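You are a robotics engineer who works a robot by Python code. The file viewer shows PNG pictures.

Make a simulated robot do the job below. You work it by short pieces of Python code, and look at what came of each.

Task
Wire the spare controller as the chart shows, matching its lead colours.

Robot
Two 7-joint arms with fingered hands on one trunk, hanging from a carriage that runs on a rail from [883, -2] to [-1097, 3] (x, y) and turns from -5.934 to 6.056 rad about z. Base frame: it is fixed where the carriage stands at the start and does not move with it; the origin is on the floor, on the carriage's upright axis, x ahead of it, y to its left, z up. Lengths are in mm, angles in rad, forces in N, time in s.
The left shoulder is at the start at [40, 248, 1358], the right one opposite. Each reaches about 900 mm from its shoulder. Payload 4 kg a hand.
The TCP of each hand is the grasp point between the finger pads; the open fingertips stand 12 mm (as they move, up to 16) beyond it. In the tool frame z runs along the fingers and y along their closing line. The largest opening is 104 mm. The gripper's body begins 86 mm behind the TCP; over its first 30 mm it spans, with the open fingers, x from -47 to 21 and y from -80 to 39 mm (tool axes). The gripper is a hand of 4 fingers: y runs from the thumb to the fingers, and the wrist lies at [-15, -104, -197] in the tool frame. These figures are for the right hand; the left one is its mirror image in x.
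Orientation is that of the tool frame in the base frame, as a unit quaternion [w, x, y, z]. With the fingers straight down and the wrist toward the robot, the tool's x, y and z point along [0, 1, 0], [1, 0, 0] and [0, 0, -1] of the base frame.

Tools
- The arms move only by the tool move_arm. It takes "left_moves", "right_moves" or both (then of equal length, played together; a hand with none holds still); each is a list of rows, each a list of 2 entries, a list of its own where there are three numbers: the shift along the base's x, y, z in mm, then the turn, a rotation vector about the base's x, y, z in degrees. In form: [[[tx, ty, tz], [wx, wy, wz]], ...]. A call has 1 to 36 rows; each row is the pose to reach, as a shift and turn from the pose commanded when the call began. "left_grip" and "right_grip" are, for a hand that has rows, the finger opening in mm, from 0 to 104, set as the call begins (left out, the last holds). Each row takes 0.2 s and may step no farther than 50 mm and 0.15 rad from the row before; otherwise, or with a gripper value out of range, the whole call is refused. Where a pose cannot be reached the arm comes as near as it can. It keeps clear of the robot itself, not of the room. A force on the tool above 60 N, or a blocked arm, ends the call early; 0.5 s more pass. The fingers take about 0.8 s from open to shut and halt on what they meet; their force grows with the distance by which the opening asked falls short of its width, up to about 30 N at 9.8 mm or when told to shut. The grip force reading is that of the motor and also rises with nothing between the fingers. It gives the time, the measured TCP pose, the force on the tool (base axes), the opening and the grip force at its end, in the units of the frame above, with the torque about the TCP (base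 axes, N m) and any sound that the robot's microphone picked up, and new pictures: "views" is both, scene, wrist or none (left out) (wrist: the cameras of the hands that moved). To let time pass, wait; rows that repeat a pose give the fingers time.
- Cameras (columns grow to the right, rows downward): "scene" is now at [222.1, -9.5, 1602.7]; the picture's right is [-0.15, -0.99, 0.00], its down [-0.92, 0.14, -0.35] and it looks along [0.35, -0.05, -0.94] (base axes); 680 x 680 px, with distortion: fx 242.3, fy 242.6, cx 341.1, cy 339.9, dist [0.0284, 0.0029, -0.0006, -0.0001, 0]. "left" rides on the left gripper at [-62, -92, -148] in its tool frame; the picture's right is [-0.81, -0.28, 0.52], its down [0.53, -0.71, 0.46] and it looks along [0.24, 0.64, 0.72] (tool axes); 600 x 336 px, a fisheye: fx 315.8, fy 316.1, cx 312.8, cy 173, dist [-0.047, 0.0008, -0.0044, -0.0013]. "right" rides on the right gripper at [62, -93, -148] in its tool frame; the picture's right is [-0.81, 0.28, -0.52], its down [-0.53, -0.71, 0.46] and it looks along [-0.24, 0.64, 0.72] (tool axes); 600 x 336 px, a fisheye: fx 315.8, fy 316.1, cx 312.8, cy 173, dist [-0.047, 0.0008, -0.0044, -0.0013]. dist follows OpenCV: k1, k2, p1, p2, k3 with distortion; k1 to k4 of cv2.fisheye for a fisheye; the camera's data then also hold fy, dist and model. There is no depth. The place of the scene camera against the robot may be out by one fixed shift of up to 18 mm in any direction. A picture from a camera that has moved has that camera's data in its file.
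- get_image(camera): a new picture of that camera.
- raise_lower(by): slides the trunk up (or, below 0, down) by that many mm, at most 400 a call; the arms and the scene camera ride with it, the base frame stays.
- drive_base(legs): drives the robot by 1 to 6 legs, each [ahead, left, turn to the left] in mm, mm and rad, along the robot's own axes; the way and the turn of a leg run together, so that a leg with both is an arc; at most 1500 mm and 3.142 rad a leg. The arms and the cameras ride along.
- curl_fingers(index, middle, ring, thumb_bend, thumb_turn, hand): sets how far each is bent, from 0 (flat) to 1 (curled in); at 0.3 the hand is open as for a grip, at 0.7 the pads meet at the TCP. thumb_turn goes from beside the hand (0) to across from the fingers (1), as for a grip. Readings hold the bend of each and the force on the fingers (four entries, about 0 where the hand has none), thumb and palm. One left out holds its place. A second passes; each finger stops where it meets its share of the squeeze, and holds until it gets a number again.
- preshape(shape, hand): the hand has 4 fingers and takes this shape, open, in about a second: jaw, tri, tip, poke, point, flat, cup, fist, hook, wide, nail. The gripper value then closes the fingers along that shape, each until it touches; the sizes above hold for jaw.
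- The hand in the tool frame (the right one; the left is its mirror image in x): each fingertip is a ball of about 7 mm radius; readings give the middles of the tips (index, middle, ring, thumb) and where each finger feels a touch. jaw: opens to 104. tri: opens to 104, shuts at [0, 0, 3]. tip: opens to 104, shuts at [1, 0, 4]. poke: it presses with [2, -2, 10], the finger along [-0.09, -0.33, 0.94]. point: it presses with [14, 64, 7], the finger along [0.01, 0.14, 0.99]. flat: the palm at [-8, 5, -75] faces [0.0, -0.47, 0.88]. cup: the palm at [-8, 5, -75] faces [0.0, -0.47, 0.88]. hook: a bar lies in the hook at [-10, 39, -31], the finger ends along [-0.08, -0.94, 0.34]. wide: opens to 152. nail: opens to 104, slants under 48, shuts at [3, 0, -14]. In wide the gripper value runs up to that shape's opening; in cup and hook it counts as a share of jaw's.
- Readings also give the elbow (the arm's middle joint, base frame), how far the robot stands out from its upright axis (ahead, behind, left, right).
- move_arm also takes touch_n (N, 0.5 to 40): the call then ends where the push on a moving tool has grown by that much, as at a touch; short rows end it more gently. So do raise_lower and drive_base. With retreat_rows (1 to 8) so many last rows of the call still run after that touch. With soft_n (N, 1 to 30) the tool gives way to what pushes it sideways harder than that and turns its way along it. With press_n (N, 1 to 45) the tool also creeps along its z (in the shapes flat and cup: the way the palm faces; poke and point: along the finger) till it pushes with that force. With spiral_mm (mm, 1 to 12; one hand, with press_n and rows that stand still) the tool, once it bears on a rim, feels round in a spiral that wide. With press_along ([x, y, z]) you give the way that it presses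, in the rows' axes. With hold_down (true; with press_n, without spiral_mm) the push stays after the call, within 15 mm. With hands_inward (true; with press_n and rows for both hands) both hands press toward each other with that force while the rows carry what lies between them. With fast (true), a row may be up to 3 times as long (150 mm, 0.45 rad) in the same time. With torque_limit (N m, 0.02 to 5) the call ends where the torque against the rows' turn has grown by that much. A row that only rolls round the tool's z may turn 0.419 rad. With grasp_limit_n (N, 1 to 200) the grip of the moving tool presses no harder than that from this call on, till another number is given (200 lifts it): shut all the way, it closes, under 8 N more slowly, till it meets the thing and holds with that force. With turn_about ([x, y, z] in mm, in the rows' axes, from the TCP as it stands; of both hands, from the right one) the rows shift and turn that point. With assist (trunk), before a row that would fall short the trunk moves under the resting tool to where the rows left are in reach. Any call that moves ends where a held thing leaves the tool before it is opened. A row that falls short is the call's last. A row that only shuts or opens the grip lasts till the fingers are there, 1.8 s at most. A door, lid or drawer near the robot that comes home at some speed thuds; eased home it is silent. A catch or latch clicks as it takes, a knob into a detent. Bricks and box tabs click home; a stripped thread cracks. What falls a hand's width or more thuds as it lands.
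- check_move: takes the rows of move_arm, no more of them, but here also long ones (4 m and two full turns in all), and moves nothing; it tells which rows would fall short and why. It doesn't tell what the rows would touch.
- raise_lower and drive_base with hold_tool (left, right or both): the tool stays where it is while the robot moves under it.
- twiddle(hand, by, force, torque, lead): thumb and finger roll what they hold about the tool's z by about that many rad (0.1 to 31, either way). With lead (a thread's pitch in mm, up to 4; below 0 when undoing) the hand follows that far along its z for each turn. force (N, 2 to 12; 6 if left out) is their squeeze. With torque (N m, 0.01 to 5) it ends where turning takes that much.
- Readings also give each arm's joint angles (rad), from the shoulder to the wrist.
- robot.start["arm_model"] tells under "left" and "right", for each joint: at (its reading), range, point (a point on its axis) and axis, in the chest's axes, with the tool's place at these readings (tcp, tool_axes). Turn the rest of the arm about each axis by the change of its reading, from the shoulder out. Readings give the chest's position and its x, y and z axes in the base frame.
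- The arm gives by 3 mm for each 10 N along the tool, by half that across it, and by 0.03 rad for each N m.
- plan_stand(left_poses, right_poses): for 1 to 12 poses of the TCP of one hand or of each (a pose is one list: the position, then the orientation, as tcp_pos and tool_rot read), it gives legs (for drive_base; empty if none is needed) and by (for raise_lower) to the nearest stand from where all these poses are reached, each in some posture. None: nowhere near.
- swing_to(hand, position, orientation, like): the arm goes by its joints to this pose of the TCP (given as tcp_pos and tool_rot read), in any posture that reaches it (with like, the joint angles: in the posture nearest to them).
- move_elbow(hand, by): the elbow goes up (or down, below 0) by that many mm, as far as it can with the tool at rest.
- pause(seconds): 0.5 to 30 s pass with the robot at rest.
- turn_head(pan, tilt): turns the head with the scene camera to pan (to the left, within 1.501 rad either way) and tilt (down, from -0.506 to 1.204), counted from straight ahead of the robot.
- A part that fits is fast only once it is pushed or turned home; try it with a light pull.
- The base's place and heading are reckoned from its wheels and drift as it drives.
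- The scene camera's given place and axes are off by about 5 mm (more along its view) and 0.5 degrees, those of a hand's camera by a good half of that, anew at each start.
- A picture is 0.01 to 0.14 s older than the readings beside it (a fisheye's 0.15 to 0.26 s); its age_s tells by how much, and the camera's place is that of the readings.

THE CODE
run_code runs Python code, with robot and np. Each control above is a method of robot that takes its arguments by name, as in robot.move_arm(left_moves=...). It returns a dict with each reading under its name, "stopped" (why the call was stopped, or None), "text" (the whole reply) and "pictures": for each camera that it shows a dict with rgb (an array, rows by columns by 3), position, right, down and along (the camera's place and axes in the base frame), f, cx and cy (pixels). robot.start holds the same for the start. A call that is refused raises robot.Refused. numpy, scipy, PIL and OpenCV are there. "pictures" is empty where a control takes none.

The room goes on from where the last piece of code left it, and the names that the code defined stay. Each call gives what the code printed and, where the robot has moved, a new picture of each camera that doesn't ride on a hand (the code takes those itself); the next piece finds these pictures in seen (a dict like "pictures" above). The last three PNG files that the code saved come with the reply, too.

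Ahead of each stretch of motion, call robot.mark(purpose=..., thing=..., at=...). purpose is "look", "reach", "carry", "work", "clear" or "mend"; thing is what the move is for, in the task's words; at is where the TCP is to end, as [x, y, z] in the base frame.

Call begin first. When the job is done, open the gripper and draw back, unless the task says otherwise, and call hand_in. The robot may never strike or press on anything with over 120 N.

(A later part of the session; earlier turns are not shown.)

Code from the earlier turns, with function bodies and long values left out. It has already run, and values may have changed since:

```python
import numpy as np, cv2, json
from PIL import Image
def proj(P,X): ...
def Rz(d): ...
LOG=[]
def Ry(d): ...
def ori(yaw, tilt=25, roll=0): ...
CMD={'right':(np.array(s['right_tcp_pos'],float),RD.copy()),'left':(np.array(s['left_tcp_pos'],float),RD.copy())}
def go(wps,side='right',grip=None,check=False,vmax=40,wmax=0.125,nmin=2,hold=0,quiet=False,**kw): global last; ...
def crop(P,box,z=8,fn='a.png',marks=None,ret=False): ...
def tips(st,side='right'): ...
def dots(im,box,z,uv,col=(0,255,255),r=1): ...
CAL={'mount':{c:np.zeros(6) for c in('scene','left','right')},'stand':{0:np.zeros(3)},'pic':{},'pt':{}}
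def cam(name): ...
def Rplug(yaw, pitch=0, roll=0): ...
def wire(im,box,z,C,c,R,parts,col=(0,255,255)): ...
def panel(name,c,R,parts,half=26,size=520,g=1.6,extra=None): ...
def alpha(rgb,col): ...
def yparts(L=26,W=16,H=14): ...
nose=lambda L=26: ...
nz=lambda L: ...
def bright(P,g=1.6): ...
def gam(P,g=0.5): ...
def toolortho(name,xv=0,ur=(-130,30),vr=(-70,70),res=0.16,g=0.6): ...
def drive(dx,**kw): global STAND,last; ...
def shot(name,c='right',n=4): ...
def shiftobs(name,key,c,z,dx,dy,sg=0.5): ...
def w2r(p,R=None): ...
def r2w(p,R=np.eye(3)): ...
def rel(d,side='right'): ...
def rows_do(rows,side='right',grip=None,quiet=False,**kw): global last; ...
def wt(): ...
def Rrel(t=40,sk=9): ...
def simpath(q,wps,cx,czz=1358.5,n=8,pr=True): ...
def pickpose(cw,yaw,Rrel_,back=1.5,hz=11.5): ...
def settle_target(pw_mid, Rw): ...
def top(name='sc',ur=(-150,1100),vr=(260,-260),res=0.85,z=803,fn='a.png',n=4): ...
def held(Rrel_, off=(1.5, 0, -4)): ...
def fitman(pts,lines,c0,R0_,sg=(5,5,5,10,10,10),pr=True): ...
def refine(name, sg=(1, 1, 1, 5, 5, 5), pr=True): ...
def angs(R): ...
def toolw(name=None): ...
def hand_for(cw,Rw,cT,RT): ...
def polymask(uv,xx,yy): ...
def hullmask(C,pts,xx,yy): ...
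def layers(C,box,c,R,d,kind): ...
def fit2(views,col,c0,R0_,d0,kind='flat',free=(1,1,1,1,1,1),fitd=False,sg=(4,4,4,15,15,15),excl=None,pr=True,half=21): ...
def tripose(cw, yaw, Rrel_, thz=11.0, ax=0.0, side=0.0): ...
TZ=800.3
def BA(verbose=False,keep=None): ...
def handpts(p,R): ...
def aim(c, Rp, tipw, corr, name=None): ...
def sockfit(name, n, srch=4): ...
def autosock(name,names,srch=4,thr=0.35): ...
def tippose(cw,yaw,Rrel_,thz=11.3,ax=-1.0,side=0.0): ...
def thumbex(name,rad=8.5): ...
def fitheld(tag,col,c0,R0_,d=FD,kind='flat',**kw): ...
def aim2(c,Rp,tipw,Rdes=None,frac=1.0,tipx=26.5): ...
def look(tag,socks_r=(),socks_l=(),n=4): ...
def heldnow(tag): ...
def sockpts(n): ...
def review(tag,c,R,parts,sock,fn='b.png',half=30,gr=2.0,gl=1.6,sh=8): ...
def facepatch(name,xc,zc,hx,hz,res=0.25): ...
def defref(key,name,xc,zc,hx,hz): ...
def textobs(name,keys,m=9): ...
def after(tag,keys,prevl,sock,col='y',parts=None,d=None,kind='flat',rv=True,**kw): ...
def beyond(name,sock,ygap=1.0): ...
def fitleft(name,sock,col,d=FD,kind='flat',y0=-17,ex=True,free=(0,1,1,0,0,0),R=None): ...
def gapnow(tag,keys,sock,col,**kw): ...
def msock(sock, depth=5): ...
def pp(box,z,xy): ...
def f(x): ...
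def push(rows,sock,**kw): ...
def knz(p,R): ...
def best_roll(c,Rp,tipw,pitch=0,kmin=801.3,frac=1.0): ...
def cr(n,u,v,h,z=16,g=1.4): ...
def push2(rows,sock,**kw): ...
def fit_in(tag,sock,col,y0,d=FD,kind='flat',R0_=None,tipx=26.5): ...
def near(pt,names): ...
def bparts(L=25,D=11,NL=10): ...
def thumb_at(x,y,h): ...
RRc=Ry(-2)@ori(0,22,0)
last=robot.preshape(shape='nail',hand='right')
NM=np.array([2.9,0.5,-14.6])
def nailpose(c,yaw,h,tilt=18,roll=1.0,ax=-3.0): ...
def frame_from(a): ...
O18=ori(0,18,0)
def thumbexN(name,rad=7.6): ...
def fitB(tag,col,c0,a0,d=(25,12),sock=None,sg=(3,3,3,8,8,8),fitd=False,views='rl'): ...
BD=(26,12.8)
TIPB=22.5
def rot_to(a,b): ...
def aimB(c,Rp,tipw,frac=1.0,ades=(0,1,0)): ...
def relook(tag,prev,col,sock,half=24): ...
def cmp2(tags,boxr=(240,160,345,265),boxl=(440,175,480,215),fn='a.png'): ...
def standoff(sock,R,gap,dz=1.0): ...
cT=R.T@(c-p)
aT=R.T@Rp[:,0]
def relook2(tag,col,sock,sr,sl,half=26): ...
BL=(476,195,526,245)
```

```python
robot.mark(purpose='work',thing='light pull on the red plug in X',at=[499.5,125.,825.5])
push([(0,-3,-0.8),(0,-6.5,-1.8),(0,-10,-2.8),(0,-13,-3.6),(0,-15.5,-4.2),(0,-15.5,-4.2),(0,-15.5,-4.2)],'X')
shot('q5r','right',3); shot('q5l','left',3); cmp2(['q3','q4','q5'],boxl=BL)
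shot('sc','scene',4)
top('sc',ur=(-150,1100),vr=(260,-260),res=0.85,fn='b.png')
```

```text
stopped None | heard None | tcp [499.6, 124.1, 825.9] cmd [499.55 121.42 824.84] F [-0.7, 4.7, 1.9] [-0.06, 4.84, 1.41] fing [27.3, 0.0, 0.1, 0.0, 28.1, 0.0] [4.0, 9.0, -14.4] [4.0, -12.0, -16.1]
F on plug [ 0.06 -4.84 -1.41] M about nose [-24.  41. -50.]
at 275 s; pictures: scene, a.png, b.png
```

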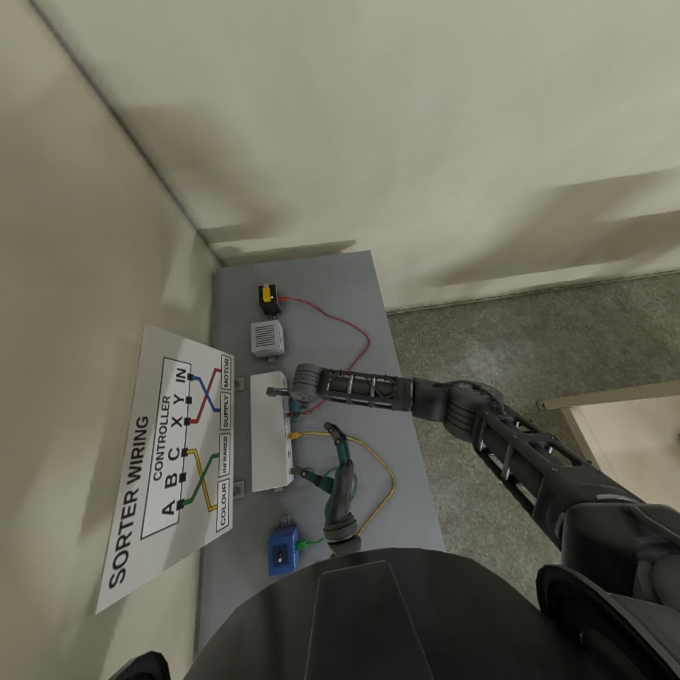

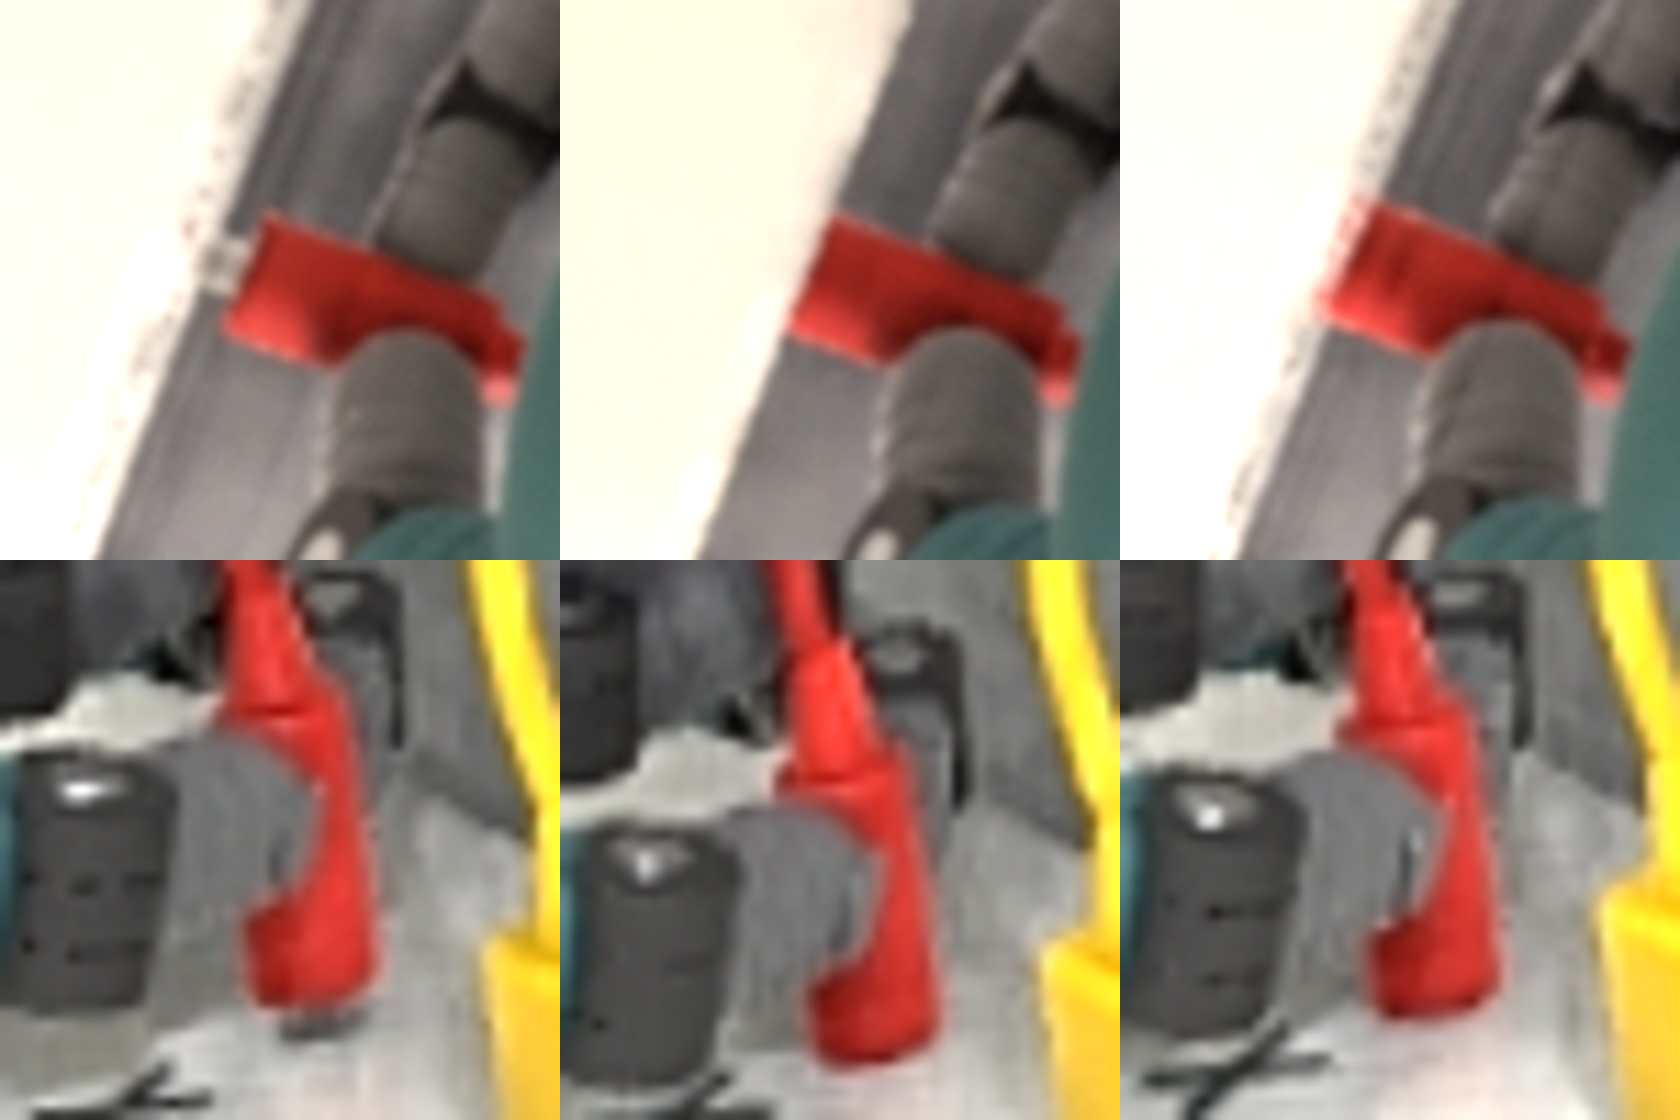

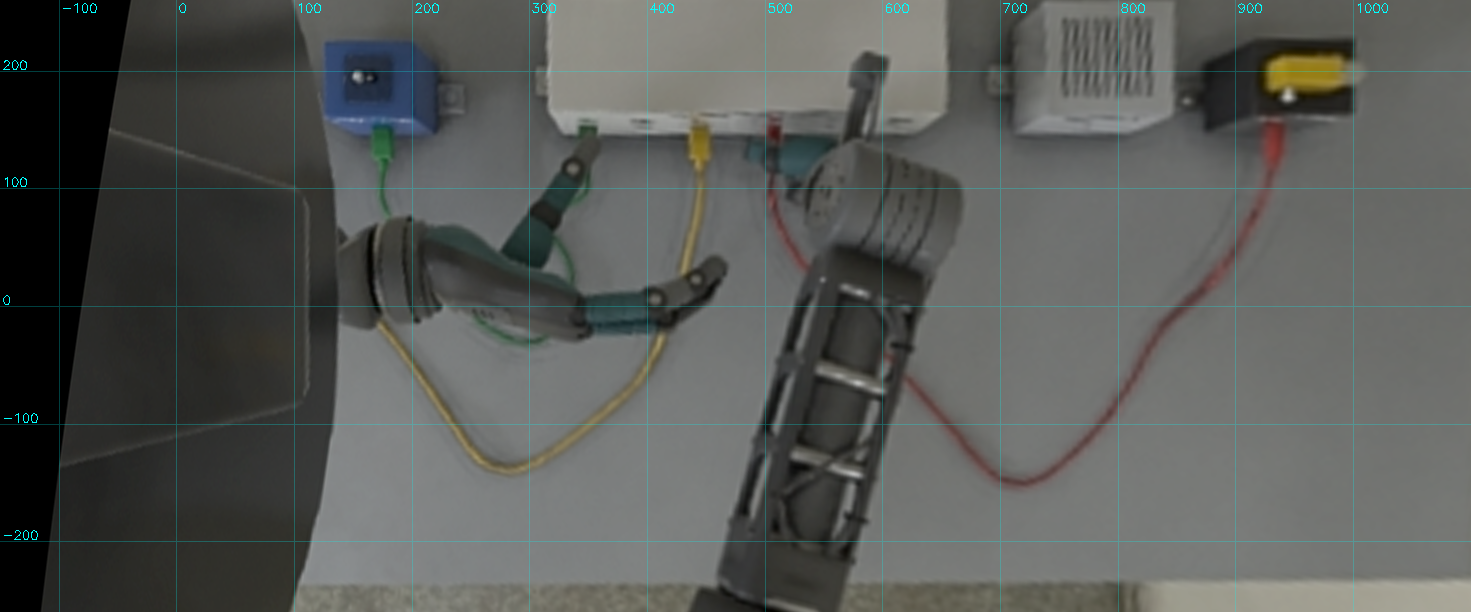

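```python
seen_=set()
for r in LOG:
    if r.get('right_shape') in('nail','tip') and max(r['right_finger forces'])<0.5:
        k=(r['right_shape'],round(r['right_grip_width']/2))
        if k not in seen_: seen_.add(k); print(r['time'],r['right_shape'],r['right_grip_width'],r['right_fingertips'])
print(RRc, O18, NM, TZ)
q=np.array(last['right_joint angles']); p0,Rc=CMD['right']
cB1=np.array([-10,-147,808.5]); yB=150
cx=-310; dx=cx-208.2
pk,Rk=nailpose(cB1,yB,3,roll=-1); pre=pk+[0,0,85]
wps=[(p0-Rc[:,2]*45,Rc),(p0+[20,-110,90],Rz(50)@Ry(20)@ori(0,17,0)),(pre-[dx,0,0],Rk)]
q1=simpath(q,wps,208.2)
print('pick & lift')
q2=simpath(q1,[(pk,Rk),(pk+[0,0,120],Rk),(np.array([60,-150,1080]),Rz(80)@Ry(15)@ori(0,20,0)),(np.array([cx+450,-130,1180]),Rz(0)@Ry(30)@ori(0,20,0))],cx)
print('down to SUP')
q3=simpath(q2,[(np.array([760,-20,1000]),Ry(40)@ori(0,25,0)),(np.array([752,95,826]),Ry(45)@ori(0,25,0)),(np.array([756,126,826]),Ry(45)@ori(0,15,0))],310)
print('B2')
for c_,y_ in(((590,-185),90),((540,-170),110),((520,-150),130)):
    pk2,Rk2=nailpose(c_,y_,3)
    simpath(q3,[(np.array([750,0,900]),Rz(40)@Ry(20)@ori(0,17,0)),(pk2+[0,0,60],Rk2),(pk2,Rk2)],310)
```

```text
4.2 tip 30.8 [[-0.1, 21.8, 4.1], [-9.1, -4.2, -47.1], [-25.3, -6.5, -55.1], [-0.3, -23.8, 3.3]]
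21.9 tip 22.0 [[0.6, 18.2, 5.0], [-9.1, -4.2, -47.1], [-25.3, -7.2, -56.0], [1.1, -19.1, 2.9]]
36.6 tip 32.0 [[0.3, 22.9, 3.5], [-8.4, -3.9, -46.8], [-25.2, -7.9, -56.1], [-0.6, -23.0, 2.7]]
63.4 tip 20.4 [[-0.2, 17.9, 4.3], [-9.2, -3.1, -46.5], [-24.8, -7.5, -55.8], [-0.4, -18.3, 3.1]]
78.5 tip 14.9 [[0.4, 16.2, 4.4], [-8.9, -3.5, -47.4], [-25.3, -7.3, -56.5], [0.6, -15.5, 2.7]]
96.3 tip 12.5 [[0.9, 12.6, 4.6], [-9.2, -3.2, -46.2], [-25.8, -7.4, -54.6], [-0.4, -14.6, 2.7]]
99.1 tip 16.7 [[1.0, 14.7, 3.5], [-9.2, -3.2, -46.2], [-25.8, -7.4, -54.6], [-0.5, -16.5, 3.0]]
130.9 tip 23.0 [[0.9, 19.4, 4.2], [-8.2, -3.6, -47.2], [-25.2, -6.9, -55.8], [0.1, -19.3, 2.5]]
191.9 tip 18.2 [[1.1, 14.9, 4.5], [-8.2, -3.8, -47.0], [-24.3, -7.6, -55.6], [-0.7, -16.2, 3.7]]
194.8 nail 91.2 [[-0.3, 57.1, 2.2], [-8.2, -3.8, -47.0], [-24.3, -7.6, -55.6], [0.1, -59.3, 2.6]]
197.3 nail 20.4 [[2.9, 19.1, -14.1], [-8.2, -3.8, -47.0], [-24.6, -7.9, -55.0], [2.9, -18.1, -15.1]]
201.5 tip 91.8 [[0.2, 56.2, 2.4], [-8.2, -3.8, -47.0], [-24.8, -7.0, -55.1], [0.4, -56.7, 1.7]]
206.5 tip 26.4 [[-0.5, 18.7, 3.9], [-8.2, -3.8, -47.0], [-24.8, -7.0, -55.1], [0.2, -23.2, 2.6]]
211.4 tip 4.8 [[3.6, 5.6, 2.6], [-9.0, -4.1, -51.0], [-24.0, -6.3, -59.0], [-0.5, -3.6, 1.2]]
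214.0 nail 96.5 [[0.1, 57.0, 2.3], [-9.1, -3.9, -46.7], [-25.4, -7.2, -55.1], [-0.3, -57.4, 2.0]]
220.9 nail 34.8 [[2.2, 22.0, -13.8], [-9.1, -3.9, -46.7], [-25.4, -7.2, -55.1], [1.2, -22.4, -14.9]]
250.5 nail 23.0 [[3.3, 18.8, -14.1], [-8.3, -4.1, -47.1], [-25.5, -6.8, -55.2], [3.9, -19.3, -15.5]]
[[-0.01  1.    0.03]
 [ 0.93  0.    0.37]
 [ 0.37  0.03 -0.93]] [[ 0.    1.    0.  ]
 [ 0.95  0.    0.31]
 [ 0.31  0.   -0.95]] [  2.9   0.5 -14.6] 800.3
err 0.000 q [ 0.66  0.21 -1.35  1.51  0.88 -1.33  1.4 ] el [ 244. -285. 1107.] wr [ 378.   38. 1060.]
err 0.000 q [ 0.79  0.58 -1.44  1.96  0.93 -1.14  0.62] el [ 248. -400. 1159.] wr [ 344.  -62. 1124.]
err 0.000 q [ 0.91  0.63 -1.58  1.64  1.67 -1.52 -1.54] el [ 261. -415. 1187.] wr [ 429. -134. 1055.]
pick & lift
err 0.000 q [ 0.82  0.51 -1.62  1.37  1.62 -1.43 -1.69] el [ 257. -381. 1154.] wr [ 429. -134.  970.]
err 0.000 q [ 0.95  0.67 -1.55  1.73  1.71 -1.55 -1.48] el [ 263. -426. 1200.] wr [ 429. -134. 1090.]
err 0.000 q [ 1.17  0.98 -1.33  2.03  1.75 -1.32 -0.27] el [ 231. -502. 1285.] wr [ 441. -218. 1281.]
err 0.000 q [ 1.41  0.96 -1.3   2.02  1.56 -1.42  1.24] el [ 249. -497. 1332.] wr [ 450. -212. 1388.]
down to SUP
err 0.000 q [ 1.15  0.63 -1.48  1.73  1.38 -1.16  1.33] el [ 297. -415. 1247.] wr [ 481. -117. 1199.]
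err 0.000 q [ 0.93  0.14 -1.58  1.07  1.34 -0.97  1.17] el [ 301. -264. 1164.] wr [ 490.   -2. 1022.]
err 0.000 q [ 0.98 -0.08 -1.61  0.81  1.36 -1.08  1.06] el [ 305. -192. 1178.] wr [ 504.   60. 1032.]
B2
err 0.000 q [ 1.11  0.49 -1.67  1.59  1.23 -0.89  0.59] el [ 307. -375. 1222.] wr [ 459.  -78. 1109.]
err 0.000 q [ 0.88  1.06 -1.71  1.86  1.82 -0.76 -1.02] el [ 179. -517. 1238.] wr [ 353. -288. 1033.]
err 0.000 q [ 0.79  0.96 -1.71  1.68  1.87 -0.71 -1.15] el [ 188. -496. 1206.] wr [ 353. -288.  973.]
err 0.000 q [ 1.11  0.49 -1.67  1.59  1.23 -0.89  0.59] el [ 307. -375. 1222.] wr [ 459.  -78. 1109.]
err 0.000 q [ 0.91  0.98 -1.78  1.92  1.72 -0.9  -1.13] el [ 198. -502. 1228.] wr [ 334. -241. 1033.]
err 0.000 q [ 0.83  0.88 -1.79  1.74  1.74 -0.84 -1.24] el [ 204. -480. 1198.] wr [ 334. -241.  973.]
err 0.000 q [ 1.11  0.49 -1.67  1.59  1.23 -0.89  0.59] el [ 307. -375. 1222.] wr [ 459.  -78. 1109.]
err 0.000 q [ 0.95  0.83 -1.83  1.91  1.65 -1.07 -1.23] el [ 232. -468. 1212.] wr [ 331. -180. 1033.]
err 0.000 q [ 0.87  0.74 -1.85  1.72  1.65 -1.01 -1.33] el [ 232. -445. 1184.] wr [ 331. -180.  973.]
at 275 s; pictures: none, as the robot has not moved
```

```python
def release(name):
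    p0,Rc=CMD['right']; d=np.array([0,4.0,0.8])-Rc[:,1]*2.5-Rc[:,2]*2
    robot.mark(purpose='clear',thing=name,at=list(map(float,p0+d-Rc[:,2]*22)))
    rows_do([[(0,2.8,0.6),(0,0,0)],[(0,4.0,0.8),(0,0,0)],[d,(0,0,0)],[d-Rc[:,2]*8,(0,0,0)],[d-Rc[:,2]*22,(0,0,0)],[d-Rc[:,2]*40,(0,0,0)]],grip=22,quiet=True)
    print(last['stopped'],last['right_finger forces'],last['right_contact_force'],last.get('heard'))
release('red plug in X')
shot('q6r','right',3); shot('q6l','left',3); cmp2(['q4','q5','q6'],boxr=(200,130,345,275),boxl=BL)
n_=Rz(yB)@[1,0,0]
pk,Rk=nailpose(cB1+n_*10,yB,3,roll=-1); pre=pk+[0,0,85]
wps=[(p0+[25,-110,95],Rz(50)@Ry(20)@ori(0,17,0)),(pre-[dx,0,0],Rk)]
c=go(wps,check=True)
```

```text
None [0.0, 0.0, 0.0, 0.0, 0.0, 0.0] [-0.4, 0.1, -0.6] None
22 rows: every row is in reach
right fingertips at the last pose, as now bent (base frame): [[484.0, -130.0, 888.0], [513.0, -124.0, 916.0], [525.0, -109.0, 918.0], [516.0, -148.0, 888.0]]
at 277 s; pictures: scene, a.png
```

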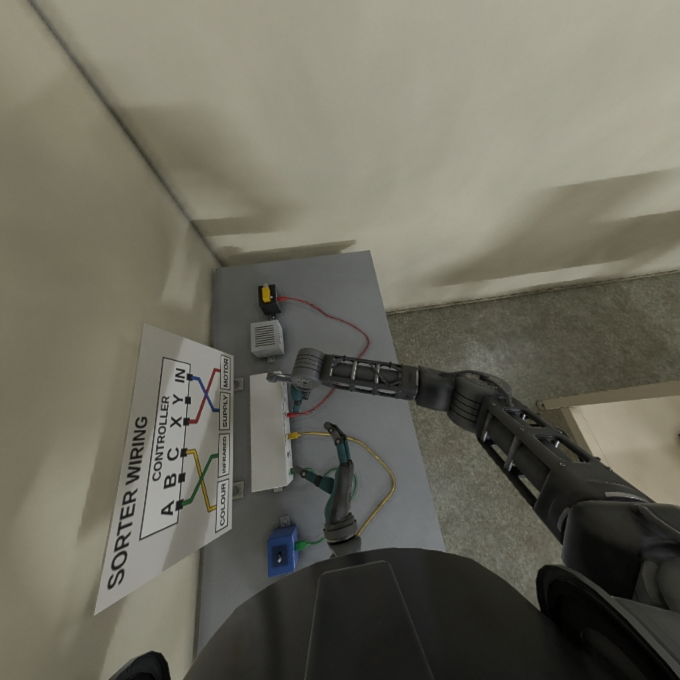

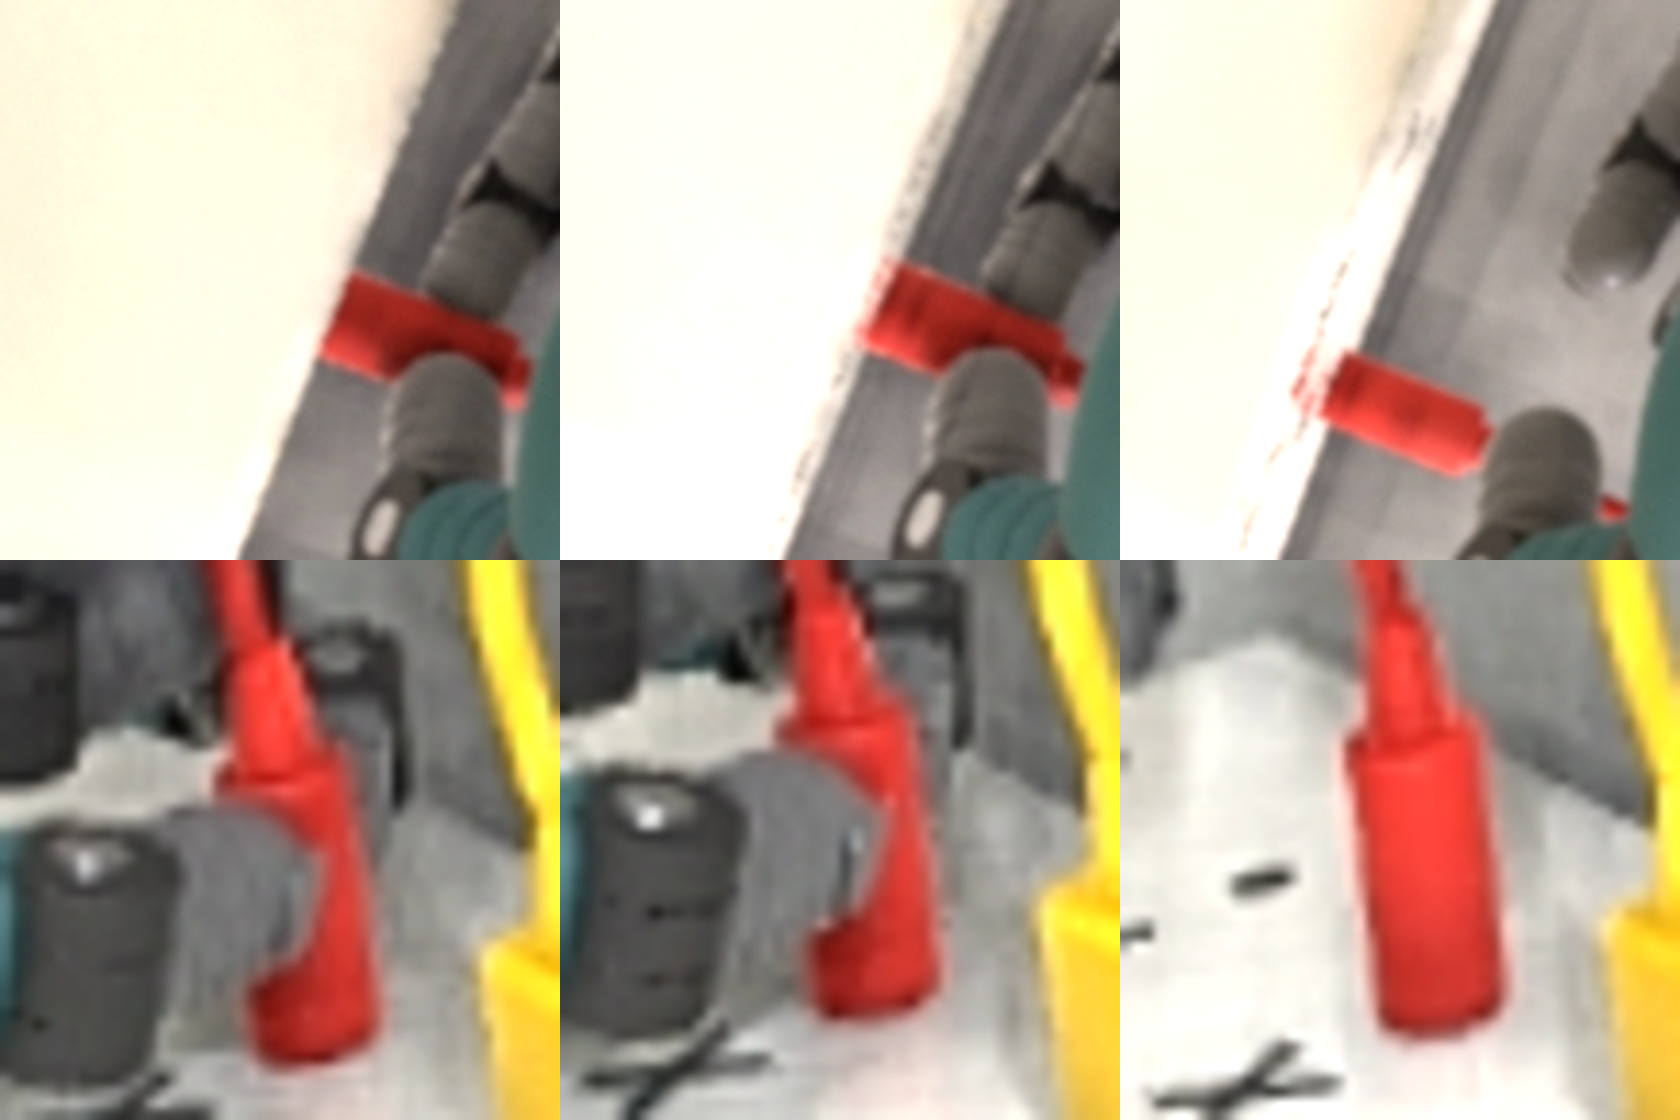

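```python
robot.mark(purpose='reach',thing='blue plug',at=list(map(float,pre)))
go(wps,grip=56,quiet=True)
print(last['stopped'],last['right_tcp_pos'],last['right_fingertips'],last['right_grip_width'],tips(last))
if not last['stopped'] and tips(last)[:,2].min()>855:
    drive(dx)
    look('r0',(),())
    shot('sc','scene',4)
    Image.fromarray(np.vstack([bright(cam('r0r'),1.5)['rgb'],bright(cam('r0l'),1.5)['rgb']])).resize((1200,1344)).save('a.png')
    top('sc',ur=(-150,400),vr=(200,-260),res=0.5,fn='b.png')
```

```text
None [497.6, -140.8, 873.9] [[-0.4, 35.3, -8.0], [-7.7, -4.7, -48.0], [-24.8, -7.5, -54.7], [-0.6, -36.1, -9.2]] 56.4 [[ 468.61 -120.75  882.11]
 [ 513.5  -124.48  917.1 ]
 [ 525.13 -110.02  918.15]
 [ 530.7  -156.02  881.72]]
time 285.1
stopped None
right_tcp_pos [-17.1, -138.1, 873.1]
right_tool_rot [-0.139, -0.498, 0.853, -0.07]
right_contact_force [-0.3, -0.5, -0.5]
right_ft_torque [0.02, -0.01, 0.02]
right_grip_width 56.4
right_gripper_force 0.0
right_bend [0.53, 0.93, 0.95, 0.38, 1.0]
right_finger forces [0.0, 0.0, 0.0, 0.0, 0.0, 0.0]
right_fingertips [[-0.4, 35.3, -8.0], [-7.7, -4.7, -48.0], [-24.8, -7.5, -54.7], [-0.6, -36.1, -9.2]]
right_joint angles [0.881, 0.621, -1.55, 1.649, 1.648, -1.529, -1.525]
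right_elbow [-52.8, -411.0, 1181.5]
chest position [-309.5, 0.5, 1359.8]
robot x, y, heading [-309.1, 0.5, -0.003]
stands out [488.0, 295.0, 353.0, 480.0]
* stops so far 1
at 285 s; pictures: scene, a.png, b.png
```

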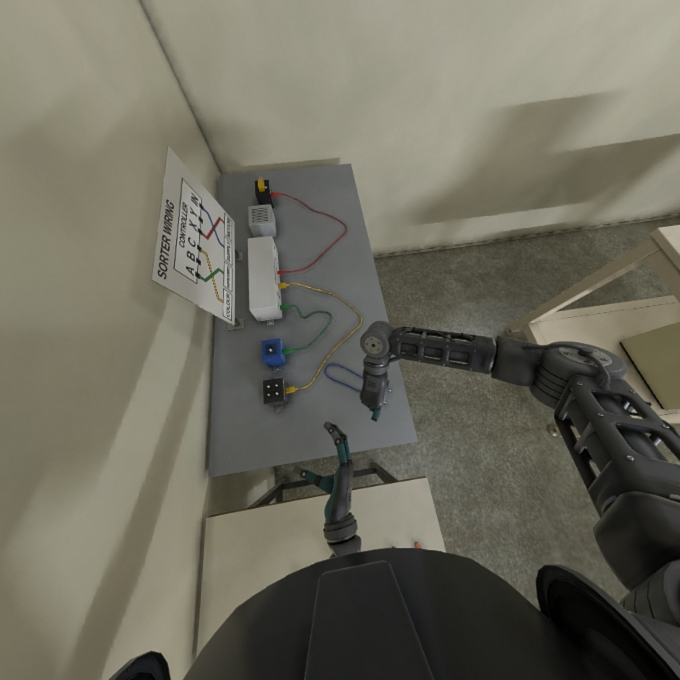

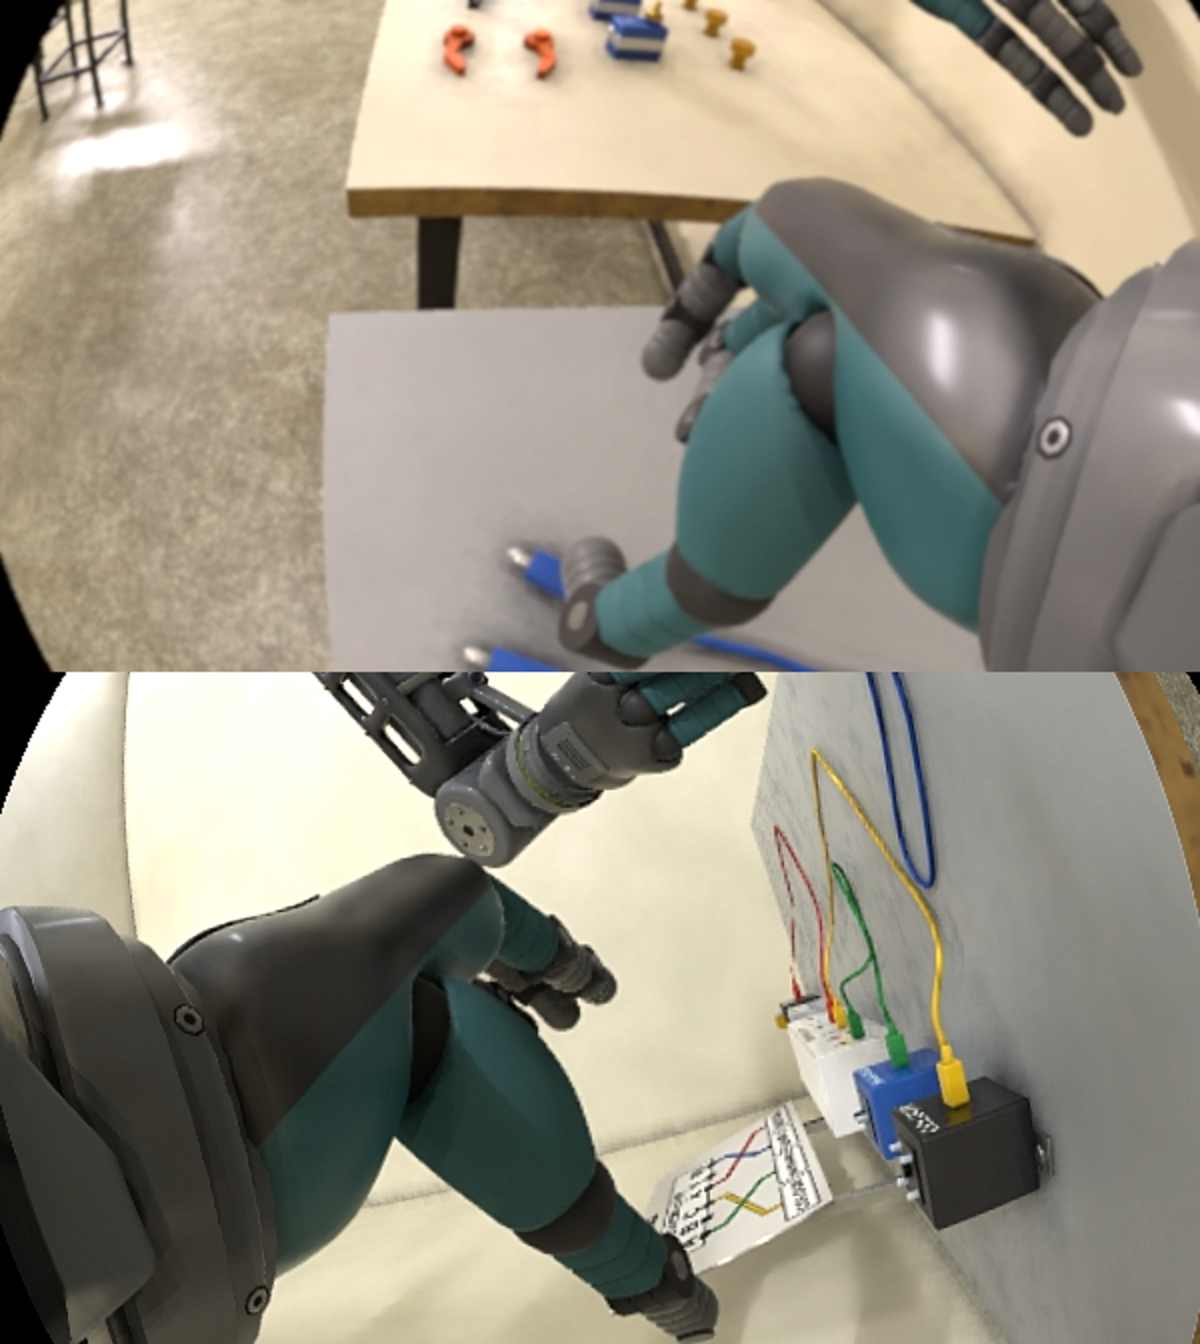

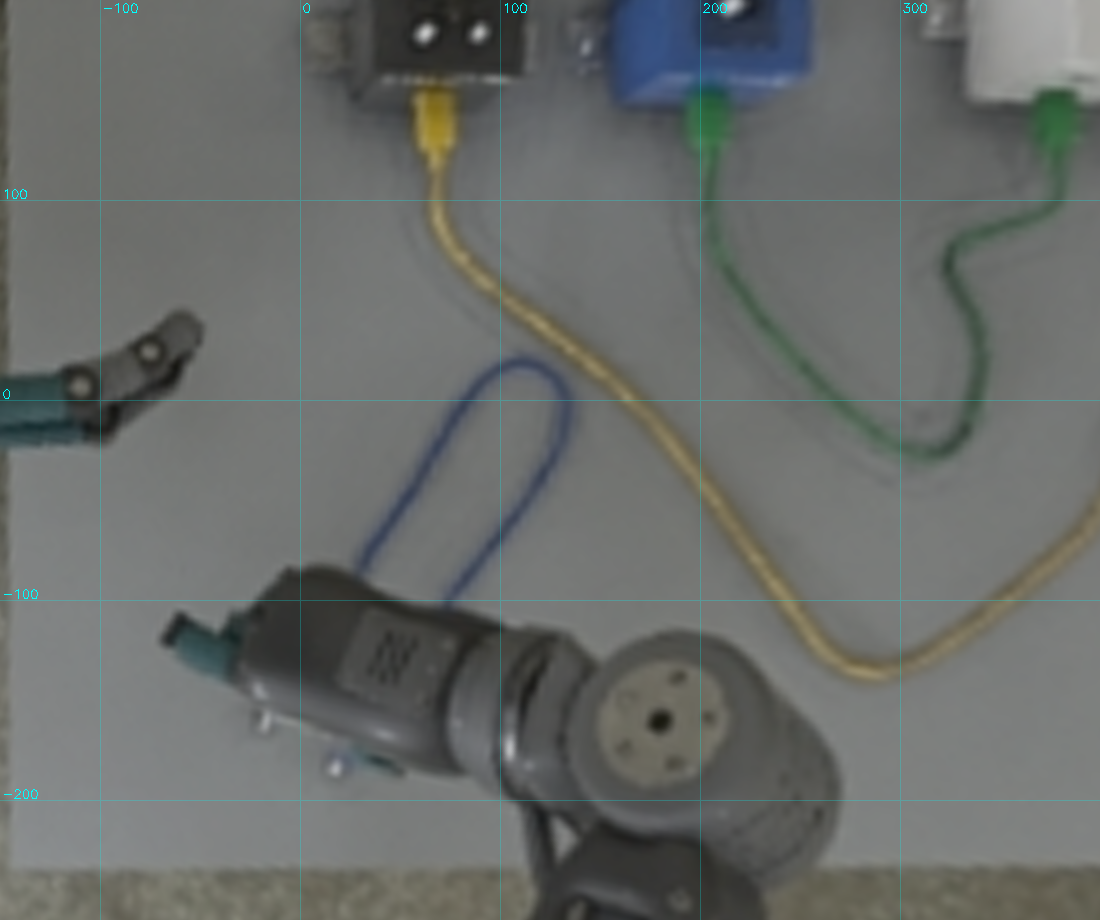

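```python
th56=[(279,275),(290,265),(308,268),(316,282),(340,270),(345,336),(288,336),(277,312),(281,295)]
b1,Rb1,_=fit2(['r0r'],'b',np.array([-10,-147,808.5]),Rplug(150),BD,'barrel',free=(1,1,0,0,0,1),half=22,excl={'r0r':[th56]})
b2,Rb2,_=fit2(['r0r'],'b',np.array([24,-165,808.5]),Rplug(148),BD,'barrel',free=(1,1,0,0,0,1),half=22,excl={'r0r':[th56]})
print(b1,angs(Rb1),b2,angs(Rb2))
Image.fromarray(np.hstack([panel('r0r',b1,Rb1,bparts(*BD,9.5),half=35,size=700),panel('r0r',b2,Rb2,bparts(*BD,9.5),half=35,size=700)])).save('a.png')
```

```text
c [  -0.92 -145.02  808.5 ] moved [ 9.08  1.98  0.    0.    0.   -6.87] dims (26, 12.8) cost 1.2
c [  33.62 -165.37  808.5 ] moved [ 9.62 -0.37  0.    0.    0.    2.3 ] dims (26, 12.8) cost 4.7
[  -0.92 -145.02  808.5 ] [143.1   0.   90. ] [  33.62 -165.37  808.5 ] [150.3   0.   90. ]
at 285 s; pictures: a.png
```

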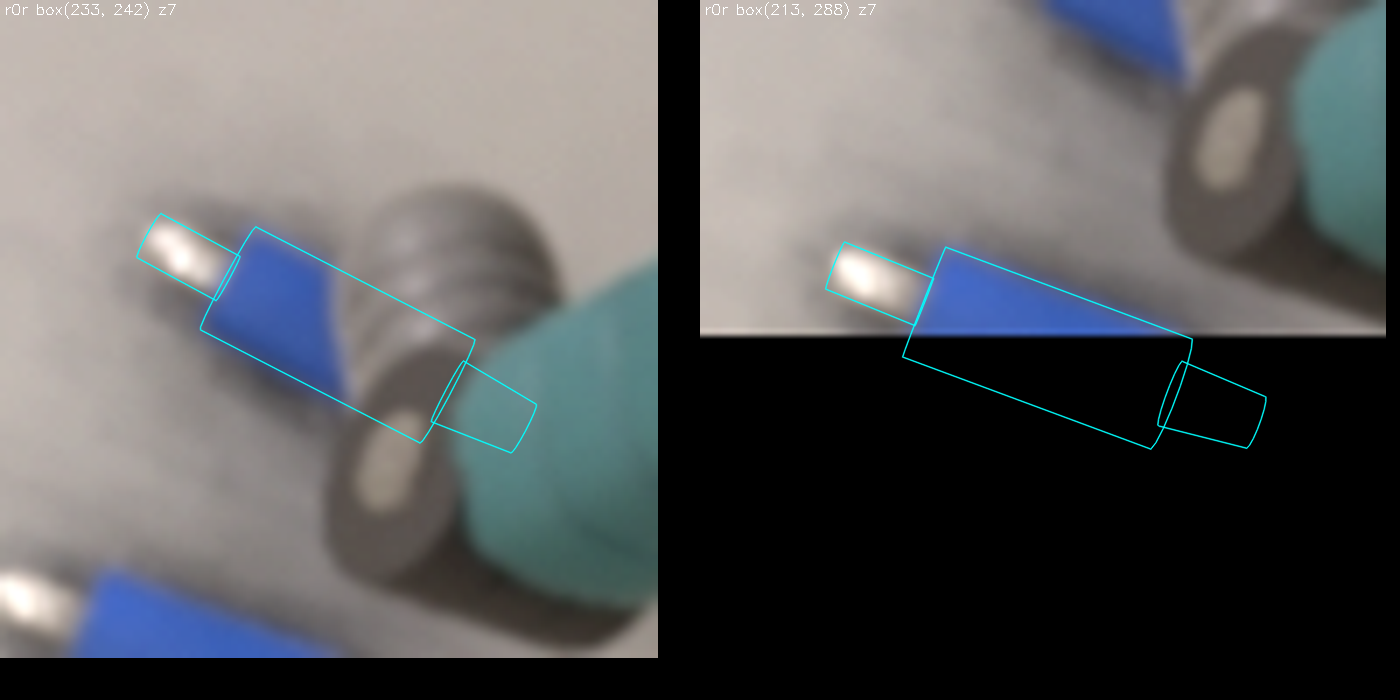

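```python
yB=145; Rk=Rz(yB)@Ry(-1)@ori(0,18,0); n_=Rz(yB)@[1,0,0]; f_=Rz(yB)@[0,1,0]
def thumbpose(xy,thz,th=(-0.4,-46,1.5)):
    return w2r(np.array([xy[0],xy[1],800.3+thz])-Rk@np.array(th),Rk)
mid=(b1+b2)/2-f_*2
w=thumbpose(mid,36)
robot.mark(purpose='reach',thing='blue plug',at=list(map(float,thumbpose(mid,11)[0])))
go([w],grip=76,vmax=12,hold=1,quiet=True)
print(last['stopped'],last['right_grip_width'],last['right_fingertips'],wt())
shot('r1r','right',3)
C=cam('r1r'); box=(200,150,400,336); im=crop(bright(C,1.5),box,6,ret=True)
for b,Rb in((b1,Rb1),(b2,Rb2)): wire(im,box,6,C,b,Rb,bparts(*BD,9.5))
dots(im,box,6,proj(C,wt()),(255,0,255),3); Image.fromarray(im).save('a.png')
```

```text
None 77.9 [[-0.6, 45.5, 4.4], [-7.7, -4.7, -48.0], [-24.8, -7.5, -54.7], [0.0, -45.7, 2.5]] [[ -59.97 -101.16  835.78]
 [  -4.75 -111.35  882.29]
 [   8.02  -97.89  883.25]
 [  14.99 -153.14  835.87]]
at 286 s; pictures: scene, a.png
```

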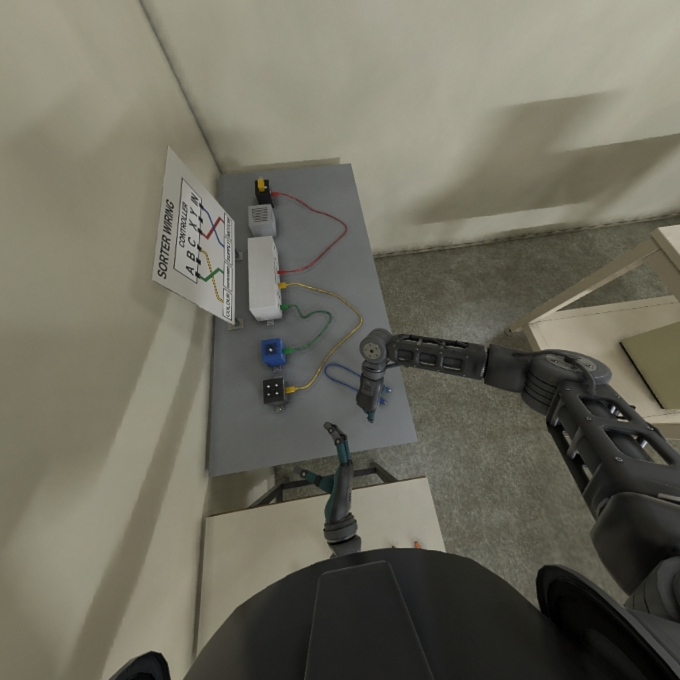

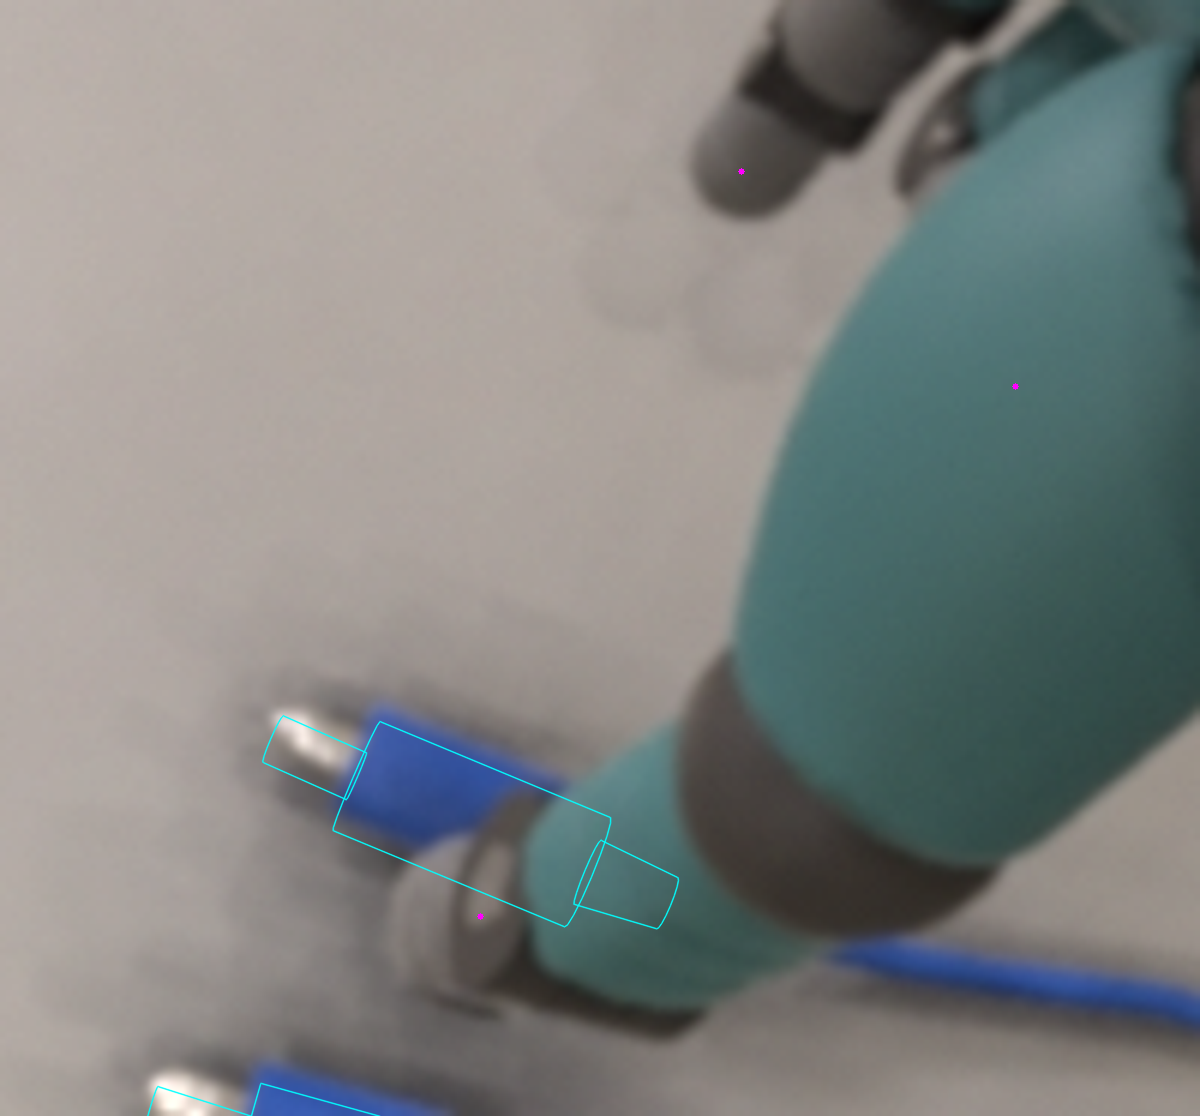

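```python
p0,Rc=CMD['right']
wp=[(p0+[0,-0.5,-18],Rc),(p0+np.array([0,-0.8,-24])-n_*3,Rc),(p0+np.array([0,-0.8,-24.3])-n_*16,Rc),(p0+np.array([0,-0.8,-24.3])-n_*33,Rc)]
go(wp,vmax=5,touch_n=3,quiet=True)
print(last['stopped'],last['right_contact_force'],last['right_finger forces'],wt()[[0,3]])
shot('r2r','right',3)
th76=[(263,296),(270,288),(288,278),(312,268),(345,270),(345,336),(262,336)]
b1n,Rb1n,_=fit2(['r2r'],'b',b1+n_*2,Rb1,BD,'barrel',free=(1,1,0,0,0,1),half=22,excl={'r2r':[th76]})
print(b1n,angs(Rb1n))
C=cam('r2r'); box=(200,150,400,336); im=crop(bright(C,1.5),box,6,ret=True)
wire(im,box,6,C,b1n,Rb1n,bparts(*BD,9.5))
dots(im,box,6,proj(C,wt()),(255,0,255),3); Image.fromarray(im).save('a.png')
top('sc',ur=(-150,250),vr=(50,-260),res=0.4,fn='b.png')
```

```text
None [-0.2, 0.2, 0.8] [0.0, 0.1, 0.1, 0.1, 0.0, 0.1] [[ -33.   -122.26  811.92]
 [  41.95 -174.26  811.93]]
c [  -4.01 -144.31  808.5 ] moved [-1.45 -0.43  0.    0.    0.    0.12] dims (26, 12.8) cost 12.3
[  -4.01 -144.31  808.5 ] [143.3   0.   90. ]
at 290 s; pictures: scene, a.png, b.png
```

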